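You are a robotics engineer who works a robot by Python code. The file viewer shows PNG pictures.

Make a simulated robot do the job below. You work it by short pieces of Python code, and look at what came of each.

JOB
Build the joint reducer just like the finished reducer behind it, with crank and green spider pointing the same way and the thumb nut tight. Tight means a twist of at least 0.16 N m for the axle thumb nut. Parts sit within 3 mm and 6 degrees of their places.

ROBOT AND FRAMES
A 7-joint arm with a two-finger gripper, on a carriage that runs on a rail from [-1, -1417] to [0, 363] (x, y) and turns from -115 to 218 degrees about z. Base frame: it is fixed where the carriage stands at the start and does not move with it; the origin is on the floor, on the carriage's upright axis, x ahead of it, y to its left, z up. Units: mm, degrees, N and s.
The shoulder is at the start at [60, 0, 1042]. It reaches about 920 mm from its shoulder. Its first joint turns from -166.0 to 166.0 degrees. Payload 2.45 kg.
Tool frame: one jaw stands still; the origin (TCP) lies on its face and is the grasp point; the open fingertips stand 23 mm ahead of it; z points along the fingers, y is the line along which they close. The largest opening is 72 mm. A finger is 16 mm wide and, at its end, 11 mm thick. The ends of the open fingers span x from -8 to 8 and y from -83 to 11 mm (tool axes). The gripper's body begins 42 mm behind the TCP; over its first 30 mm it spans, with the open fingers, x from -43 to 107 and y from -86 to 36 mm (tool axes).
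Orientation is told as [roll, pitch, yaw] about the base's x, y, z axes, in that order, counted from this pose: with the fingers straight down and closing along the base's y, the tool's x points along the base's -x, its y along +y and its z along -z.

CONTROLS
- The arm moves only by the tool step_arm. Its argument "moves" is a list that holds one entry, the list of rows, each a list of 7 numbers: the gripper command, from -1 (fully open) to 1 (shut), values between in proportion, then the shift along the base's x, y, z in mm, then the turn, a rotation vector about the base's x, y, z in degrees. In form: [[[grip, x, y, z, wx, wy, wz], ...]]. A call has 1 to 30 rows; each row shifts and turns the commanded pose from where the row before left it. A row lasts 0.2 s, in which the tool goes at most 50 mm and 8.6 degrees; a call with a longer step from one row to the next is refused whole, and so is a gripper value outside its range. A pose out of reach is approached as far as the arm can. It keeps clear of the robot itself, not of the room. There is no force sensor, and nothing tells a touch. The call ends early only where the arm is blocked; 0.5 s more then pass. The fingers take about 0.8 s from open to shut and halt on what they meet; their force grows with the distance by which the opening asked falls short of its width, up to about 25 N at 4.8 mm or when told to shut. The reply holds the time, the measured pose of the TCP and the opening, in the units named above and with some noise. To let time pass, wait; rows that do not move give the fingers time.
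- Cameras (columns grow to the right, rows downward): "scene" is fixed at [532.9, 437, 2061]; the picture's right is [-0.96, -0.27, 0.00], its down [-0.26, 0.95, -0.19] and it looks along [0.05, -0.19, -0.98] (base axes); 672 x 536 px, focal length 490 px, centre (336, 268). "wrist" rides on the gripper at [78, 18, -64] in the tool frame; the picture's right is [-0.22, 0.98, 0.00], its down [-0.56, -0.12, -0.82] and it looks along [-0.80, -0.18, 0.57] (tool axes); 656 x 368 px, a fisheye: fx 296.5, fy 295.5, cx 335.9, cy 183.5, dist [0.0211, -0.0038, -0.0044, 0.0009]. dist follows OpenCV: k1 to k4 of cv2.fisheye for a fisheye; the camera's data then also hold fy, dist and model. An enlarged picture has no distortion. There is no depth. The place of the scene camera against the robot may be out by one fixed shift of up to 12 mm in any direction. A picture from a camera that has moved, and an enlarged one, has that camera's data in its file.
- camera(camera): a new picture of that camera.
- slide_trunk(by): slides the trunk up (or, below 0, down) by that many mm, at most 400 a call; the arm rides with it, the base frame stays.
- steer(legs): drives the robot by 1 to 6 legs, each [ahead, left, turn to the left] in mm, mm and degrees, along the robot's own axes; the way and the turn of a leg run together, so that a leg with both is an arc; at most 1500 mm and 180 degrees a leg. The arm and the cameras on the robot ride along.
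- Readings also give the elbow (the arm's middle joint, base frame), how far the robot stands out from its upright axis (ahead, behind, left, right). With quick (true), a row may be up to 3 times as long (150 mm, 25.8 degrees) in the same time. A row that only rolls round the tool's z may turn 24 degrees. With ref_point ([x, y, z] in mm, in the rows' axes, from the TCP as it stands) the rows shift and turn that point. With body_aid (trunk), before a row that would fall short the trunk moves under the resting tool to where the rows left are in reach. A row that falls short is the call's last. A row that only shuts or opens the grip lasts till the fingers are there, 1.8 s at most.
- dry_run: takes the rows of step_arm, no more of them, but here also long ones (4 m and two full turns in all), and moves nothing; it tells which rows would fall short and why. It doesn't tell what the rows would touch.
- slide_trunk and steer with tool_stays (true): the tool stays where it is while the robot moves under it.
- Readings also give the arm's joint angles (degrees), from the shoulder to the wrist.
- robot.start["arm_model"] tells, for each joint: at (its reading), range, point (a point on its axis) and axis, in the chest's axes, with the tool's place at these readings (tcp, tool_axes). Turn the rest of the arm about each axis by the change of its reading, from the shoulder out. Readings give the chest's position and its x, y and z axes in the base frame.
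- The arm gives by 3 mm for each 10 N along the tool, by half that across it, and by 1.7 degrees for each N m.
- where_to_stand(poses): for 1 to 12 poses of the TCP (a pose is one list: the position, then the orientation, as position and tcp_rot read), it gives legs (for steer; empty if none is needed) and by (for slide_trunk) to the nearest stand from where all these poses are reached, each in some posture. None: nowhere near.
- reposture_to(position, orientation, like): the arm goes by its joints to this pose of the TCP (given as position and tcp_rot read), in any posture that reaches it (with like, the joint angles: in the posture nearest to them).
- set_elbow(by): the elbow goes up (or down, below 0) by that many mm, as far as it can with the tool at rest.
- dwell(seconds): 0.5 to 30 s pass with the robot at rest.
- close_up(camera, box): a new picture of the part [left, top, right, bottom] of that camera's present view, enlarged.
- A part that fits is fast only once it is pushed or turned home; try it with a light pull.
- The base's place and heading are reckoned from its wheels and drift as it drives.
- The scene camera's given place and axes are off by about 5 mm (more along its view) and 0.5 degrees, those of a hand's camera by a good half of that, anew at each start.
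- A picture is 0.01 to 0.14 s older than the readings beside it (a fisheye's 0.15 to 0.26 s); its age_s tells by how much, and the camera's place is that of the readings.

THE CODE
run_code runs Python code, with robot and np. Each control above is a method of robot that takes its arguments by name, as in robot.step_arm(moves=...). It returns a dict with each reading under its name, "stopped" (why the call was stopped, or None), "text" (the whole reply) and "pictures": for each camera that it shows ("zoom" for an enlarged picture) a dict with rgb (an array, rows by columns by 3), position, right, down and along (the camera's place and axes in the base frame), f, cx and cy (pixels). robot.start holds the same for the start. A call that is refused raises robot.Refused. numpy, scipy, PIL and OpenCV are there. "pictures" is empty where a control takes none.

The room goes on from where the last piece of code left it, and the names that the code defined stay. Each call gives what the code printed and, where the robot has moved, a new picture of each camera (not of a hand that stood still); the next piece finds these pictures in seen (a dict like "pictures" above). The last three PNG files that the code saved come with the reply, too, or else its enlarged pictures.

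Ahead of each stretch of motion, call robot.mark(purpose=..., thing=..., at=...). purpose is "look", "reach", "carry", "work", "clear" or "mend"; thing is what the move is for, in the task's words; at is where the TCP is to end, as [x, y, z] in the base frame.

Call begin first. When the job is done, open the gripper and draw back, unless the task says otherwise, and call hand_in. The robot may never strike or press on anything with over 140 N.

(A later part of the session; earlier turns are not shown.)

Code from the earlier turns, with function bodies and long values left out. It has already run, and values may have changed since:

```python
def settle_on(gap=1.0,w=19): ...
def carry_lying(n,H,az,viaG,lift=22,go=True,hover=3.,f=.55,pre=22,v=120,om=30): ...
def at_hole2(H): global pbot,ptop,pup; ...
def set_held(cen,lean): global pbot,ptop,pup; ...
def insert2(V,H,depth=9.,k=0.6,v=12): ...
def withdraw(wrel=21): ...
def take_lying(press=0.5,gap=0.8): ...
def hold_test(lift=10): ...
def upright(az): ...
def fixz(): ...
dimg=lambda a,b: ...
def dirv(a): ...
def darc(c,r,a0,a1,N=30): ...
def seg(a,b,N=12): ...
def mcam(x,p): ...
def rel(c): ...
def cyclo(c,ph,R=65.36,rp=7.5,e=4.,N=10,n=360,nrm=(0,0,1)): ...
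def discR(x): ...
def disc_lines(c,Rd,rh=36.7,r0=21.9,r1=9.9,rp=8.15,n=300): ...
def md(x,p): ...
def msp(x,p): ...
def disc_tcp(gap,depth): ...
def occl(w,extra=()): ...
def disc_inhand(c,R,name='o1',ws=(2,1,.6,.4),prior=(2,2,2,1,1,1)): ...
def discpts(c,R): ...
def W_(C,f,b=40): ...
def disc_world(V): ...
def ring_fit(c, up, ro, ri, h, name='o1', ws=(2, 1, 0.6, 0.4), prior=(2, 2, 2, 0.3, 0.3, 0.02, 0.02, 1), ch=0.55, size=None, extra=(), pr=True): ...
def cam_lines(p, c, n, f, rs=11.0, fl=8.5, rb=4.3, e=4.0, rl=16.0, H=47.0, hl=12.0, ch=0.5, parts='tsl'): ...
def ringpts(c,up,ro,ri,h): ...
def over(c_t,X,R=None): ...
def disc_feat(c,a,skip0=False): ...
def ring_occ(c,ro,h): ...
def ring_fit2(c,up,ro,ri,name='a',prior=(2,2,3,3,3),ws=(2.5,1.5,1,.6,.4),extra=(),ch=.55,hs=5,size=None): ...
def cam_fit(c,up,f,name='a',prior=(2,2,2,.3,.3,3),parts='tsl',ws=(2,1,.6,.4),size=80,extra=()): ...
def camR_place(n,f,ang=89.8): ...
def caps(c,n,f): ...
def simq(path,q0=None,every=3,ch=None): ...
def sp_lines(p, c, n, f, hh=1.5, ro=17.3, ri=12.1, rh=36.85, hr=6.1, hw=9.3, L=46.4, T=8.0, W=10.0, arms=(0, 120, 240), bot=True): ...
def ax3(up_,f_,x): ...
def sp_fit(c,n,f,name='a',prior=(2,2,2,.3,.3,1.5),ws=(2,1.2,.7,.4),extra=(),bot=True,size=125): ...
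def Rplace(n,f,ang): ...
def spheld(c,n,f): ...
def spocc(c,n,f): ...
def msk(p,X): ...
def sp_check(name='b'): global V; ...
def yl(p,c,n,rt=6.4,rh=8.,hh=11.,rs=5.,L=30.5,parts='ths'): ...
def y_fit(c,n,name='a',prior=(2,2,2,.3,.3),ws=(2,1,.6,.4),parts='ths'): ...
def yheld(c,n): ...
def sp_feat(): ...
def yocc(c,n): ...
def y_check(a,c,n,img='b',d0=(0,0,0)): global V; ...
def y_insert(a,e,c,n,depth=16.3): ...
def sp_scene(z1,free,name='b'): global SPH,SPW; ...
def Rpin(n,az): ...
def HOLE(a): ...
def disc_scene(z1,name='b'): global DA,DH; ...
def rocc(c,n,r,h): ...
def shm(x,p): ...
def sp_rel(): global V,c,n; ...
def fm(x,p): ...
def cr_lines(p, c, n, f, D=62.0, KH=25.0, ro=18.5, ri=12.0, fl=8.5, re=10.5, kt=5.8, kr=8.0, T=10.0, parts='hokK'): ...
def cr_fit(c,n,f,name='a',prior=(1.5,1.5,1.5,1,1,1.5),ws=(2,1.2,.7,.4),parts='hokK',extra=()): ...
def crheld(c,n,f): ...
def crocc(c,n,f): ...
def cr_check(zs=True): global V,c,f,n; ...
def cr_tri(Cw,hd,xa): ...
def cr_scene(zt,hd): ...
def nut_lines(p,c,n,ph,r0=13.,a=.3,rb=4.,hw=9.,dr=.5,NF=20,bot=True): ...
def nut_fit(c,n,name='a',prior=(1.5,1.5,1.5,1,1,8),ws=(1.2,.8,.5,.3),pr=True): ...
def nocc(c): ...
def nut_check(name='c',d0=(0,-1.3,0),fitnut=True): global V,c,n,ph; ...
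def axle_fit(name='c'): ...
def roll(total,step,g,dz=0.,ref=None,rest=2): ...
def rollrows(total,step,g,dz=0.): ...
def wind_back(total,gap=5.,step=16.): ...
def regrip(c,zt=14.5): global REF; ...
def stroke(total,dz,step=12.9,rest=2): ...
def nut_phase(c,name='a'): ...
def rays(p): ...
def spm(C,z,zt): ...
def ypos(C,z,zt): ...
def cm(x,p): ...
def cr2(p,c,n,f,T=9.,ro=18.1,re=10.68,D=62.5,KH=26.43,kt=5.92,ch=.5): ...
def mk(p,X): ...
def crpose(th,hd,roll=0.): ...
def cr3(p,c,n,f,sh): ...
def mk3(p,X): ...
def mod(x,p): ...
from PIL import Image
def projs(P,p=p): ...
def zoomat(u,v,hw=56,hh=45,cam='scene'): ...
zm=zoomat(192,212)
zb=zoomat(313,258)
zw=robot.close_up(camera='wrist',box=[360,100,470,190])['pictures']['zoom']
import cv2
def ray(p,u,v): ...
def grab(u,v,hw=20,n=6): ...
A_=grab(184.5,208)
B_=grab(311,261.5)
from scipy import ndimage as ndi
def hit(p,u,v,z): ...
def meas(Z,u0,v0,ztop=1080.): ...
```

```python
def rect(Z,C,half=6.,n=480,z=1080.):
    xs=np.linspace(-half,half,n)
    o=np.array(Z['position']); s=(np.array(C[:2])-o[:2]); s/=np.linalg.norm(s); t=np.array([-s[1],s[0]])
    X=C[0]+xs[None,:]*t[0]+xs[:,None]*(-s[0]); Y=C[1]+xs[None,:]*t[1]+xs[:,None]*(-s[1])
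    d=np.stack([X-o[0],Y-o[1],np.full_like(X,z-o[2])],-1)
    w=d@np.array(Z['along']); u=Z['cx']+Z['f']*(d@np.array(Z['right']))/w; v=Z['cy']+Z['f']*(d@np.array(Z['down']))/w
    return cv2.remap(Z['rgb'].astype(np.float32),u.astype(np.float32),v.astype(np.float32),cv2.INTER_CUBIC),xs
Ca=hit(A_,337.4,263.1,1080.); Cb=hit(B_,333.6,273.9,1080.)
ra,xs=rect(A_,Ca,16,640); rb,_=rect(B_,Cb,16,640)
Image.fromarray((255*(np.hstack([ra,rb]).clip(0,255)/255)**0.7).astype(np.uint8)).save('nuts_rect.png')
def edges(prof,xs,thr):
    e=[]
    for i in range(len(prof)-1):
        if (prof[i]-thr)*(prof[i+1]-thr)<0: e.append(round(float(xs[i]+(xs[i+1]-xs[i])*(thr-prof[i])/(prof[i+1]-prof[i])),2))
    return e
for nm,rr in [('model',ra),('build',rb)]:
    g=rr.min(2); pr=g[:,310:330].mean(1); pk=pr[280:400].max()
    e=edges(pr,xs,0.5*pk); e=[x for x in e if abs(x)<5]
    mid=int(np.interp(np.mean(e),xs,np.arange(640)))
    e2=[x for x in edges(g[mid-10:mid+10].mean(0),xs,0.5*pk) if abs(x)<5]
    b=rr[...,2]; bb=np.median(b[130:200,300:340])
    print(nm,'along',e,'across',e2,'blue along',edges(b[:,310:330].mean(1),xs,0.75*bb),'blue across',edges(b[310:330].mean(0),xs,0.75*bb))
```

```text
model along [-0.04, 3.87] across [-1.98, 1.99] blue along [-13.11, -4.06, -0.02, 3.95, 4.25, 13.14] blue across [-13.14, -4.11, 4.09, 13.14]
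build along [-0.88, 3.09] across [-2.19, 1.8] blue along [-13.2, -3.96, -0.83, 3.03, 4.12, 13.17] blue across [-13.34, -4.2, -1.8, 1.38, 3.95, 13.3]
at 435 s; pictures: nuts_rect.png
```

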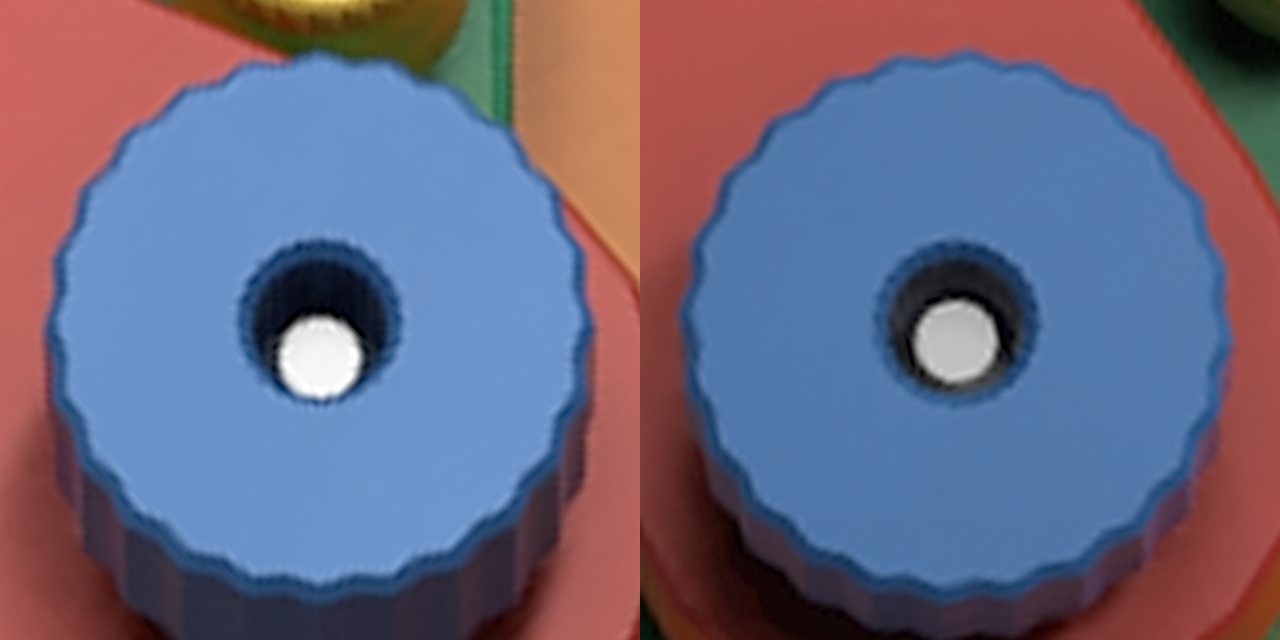

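```python
ims=[]
for i in range(6):
    z=robot.close_up(camera='wrist',box=[402,142,442,182])['pictures']['zoom']; ims.append(z['rgb'].astype(float))
W_=dict(z); W_['rgb']=np.mean(ims,0)
I=W_['rgb']; print(I.shape,W_['position'])
b=I[...,2]; mk=(b>0.8*np.percentile(b[(b>1.5*I[...,0])&(b>100)],70))&(b>1.4*I[...,0])
lab,n=ndi.label(mk); k=np.argmax(np.bincount(lab[lab>0])); full=ndi.binary_fill_holes(lab==k)
yy,xx=np.mgrid[:b.shape[0],:b.shape[1]]
for zt in (1080,1085,1090,1095):
    print(zt,hit(W_,xx[full].mean(),yy[full].mean(),zt).round(1))
Cw=hit(W_,xx[full].mean(),yy[full].mean(),1088.)
o=np.array(W_['position']); print('tan',np.linalg.norm((Cw-o)[:2])/(o[2]-Cw[2]))
rw,xs=rect(W_,Cw,16,640,z=1088.)
Image.fromarray(np.hstack([cv2.resize((255*(I.clip(0,255)/255)**0.7).astype(np.uint8),(640,640)),(255*(rw.clip(0,255)/255)**0.7).astype(np.uint8)])).save('nut_w.png')
pr=rw[:,312:328].mean(1)
for i in range(200,440,6): print(round(xs[i],2),pr[i].round(0))
```

```text
(656, 656, 3) [ 438.3  274.8 1227.6]
1080 [ 630.5  254.7 1080. ]
1085 [ 624.   255.4 1085. ]
1090 [ 617.5  256.1 1090. ]
1095 [ 611.   256.8 1095. ]
tan 1.3095670199710892
-5.98 [ 83. 114. 165.]
-5.68 [ 83. 114. 165.]
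-5.38 [ 84. 114. 165.]
-5.08 [ 84. 114. 165.]
-4.78 [ 85. 115. 166.]
-4.48 [ 79. 106. 153.]
-4.18 [36. 58. 94.]
-3.88 [15. 33. 63.]
-3.58 [16. 34. 63.]
-3.28 [17. 35. 63.]
-2.98 [17. 32. 58.]
-2.68 [ 9. 20. 37.]
-2.38 [ 7. 14. 26.]
-2.08 [ 7. 13. 24.]
-1.78 [ 7. 13. 23.]
-1.48 [ 7. 12. 22.]
-1.18 [ 7. 12. 22.]
-0.88 [ 7. 12. 22.]
-0.58 [ 7. 12. 22.]
-0.28 [ 6. 11. 21.]
0.03 [ 6. 11. 20.]
0.33 [ 4.  8. 16.]
0.63 [ 3.  5. 11.]
0.93 [2. 4. 9.]
1.23 [3. 4. 8.]
1.53 [2. 3. 7.]
1.83 [1. 2. 5.]
2.13 [3. 3. 4.]
2.43 [58. 56. 55.]
2.73 [114. 112. 109.]
3.03 [133. 134. 138.]
3.33 [110. 126. 157.]
3.63 [ 83. 112. 163.]
3.93 [ 83. 113. 166.]
4.23 [ 83. 114. 166.]
4.53 [ 82. 113. 166.]
4.83 [ 82. 113. 165.]
5.13 [ 82. 113. 166.]
5.43 [ 82. 113. 166.]
5.73 [ 82. 114. 166.]
at 435 s; pictures: nut_w.png
```

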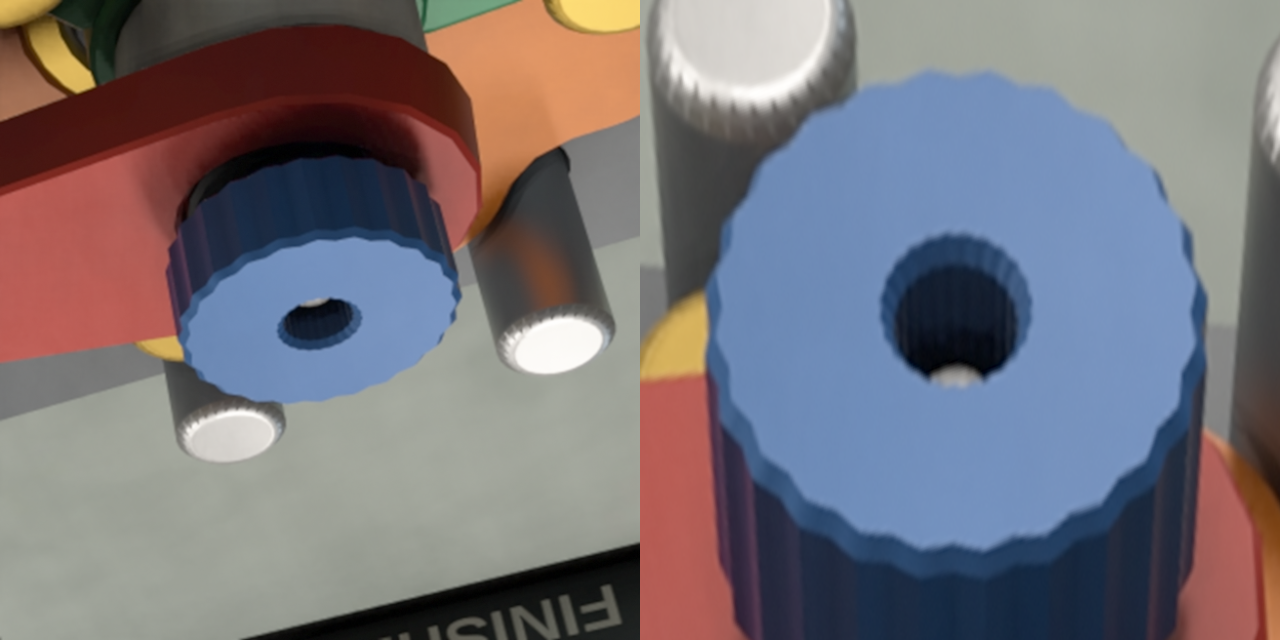

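Request:
hand_in()

```text
Handed in.
```

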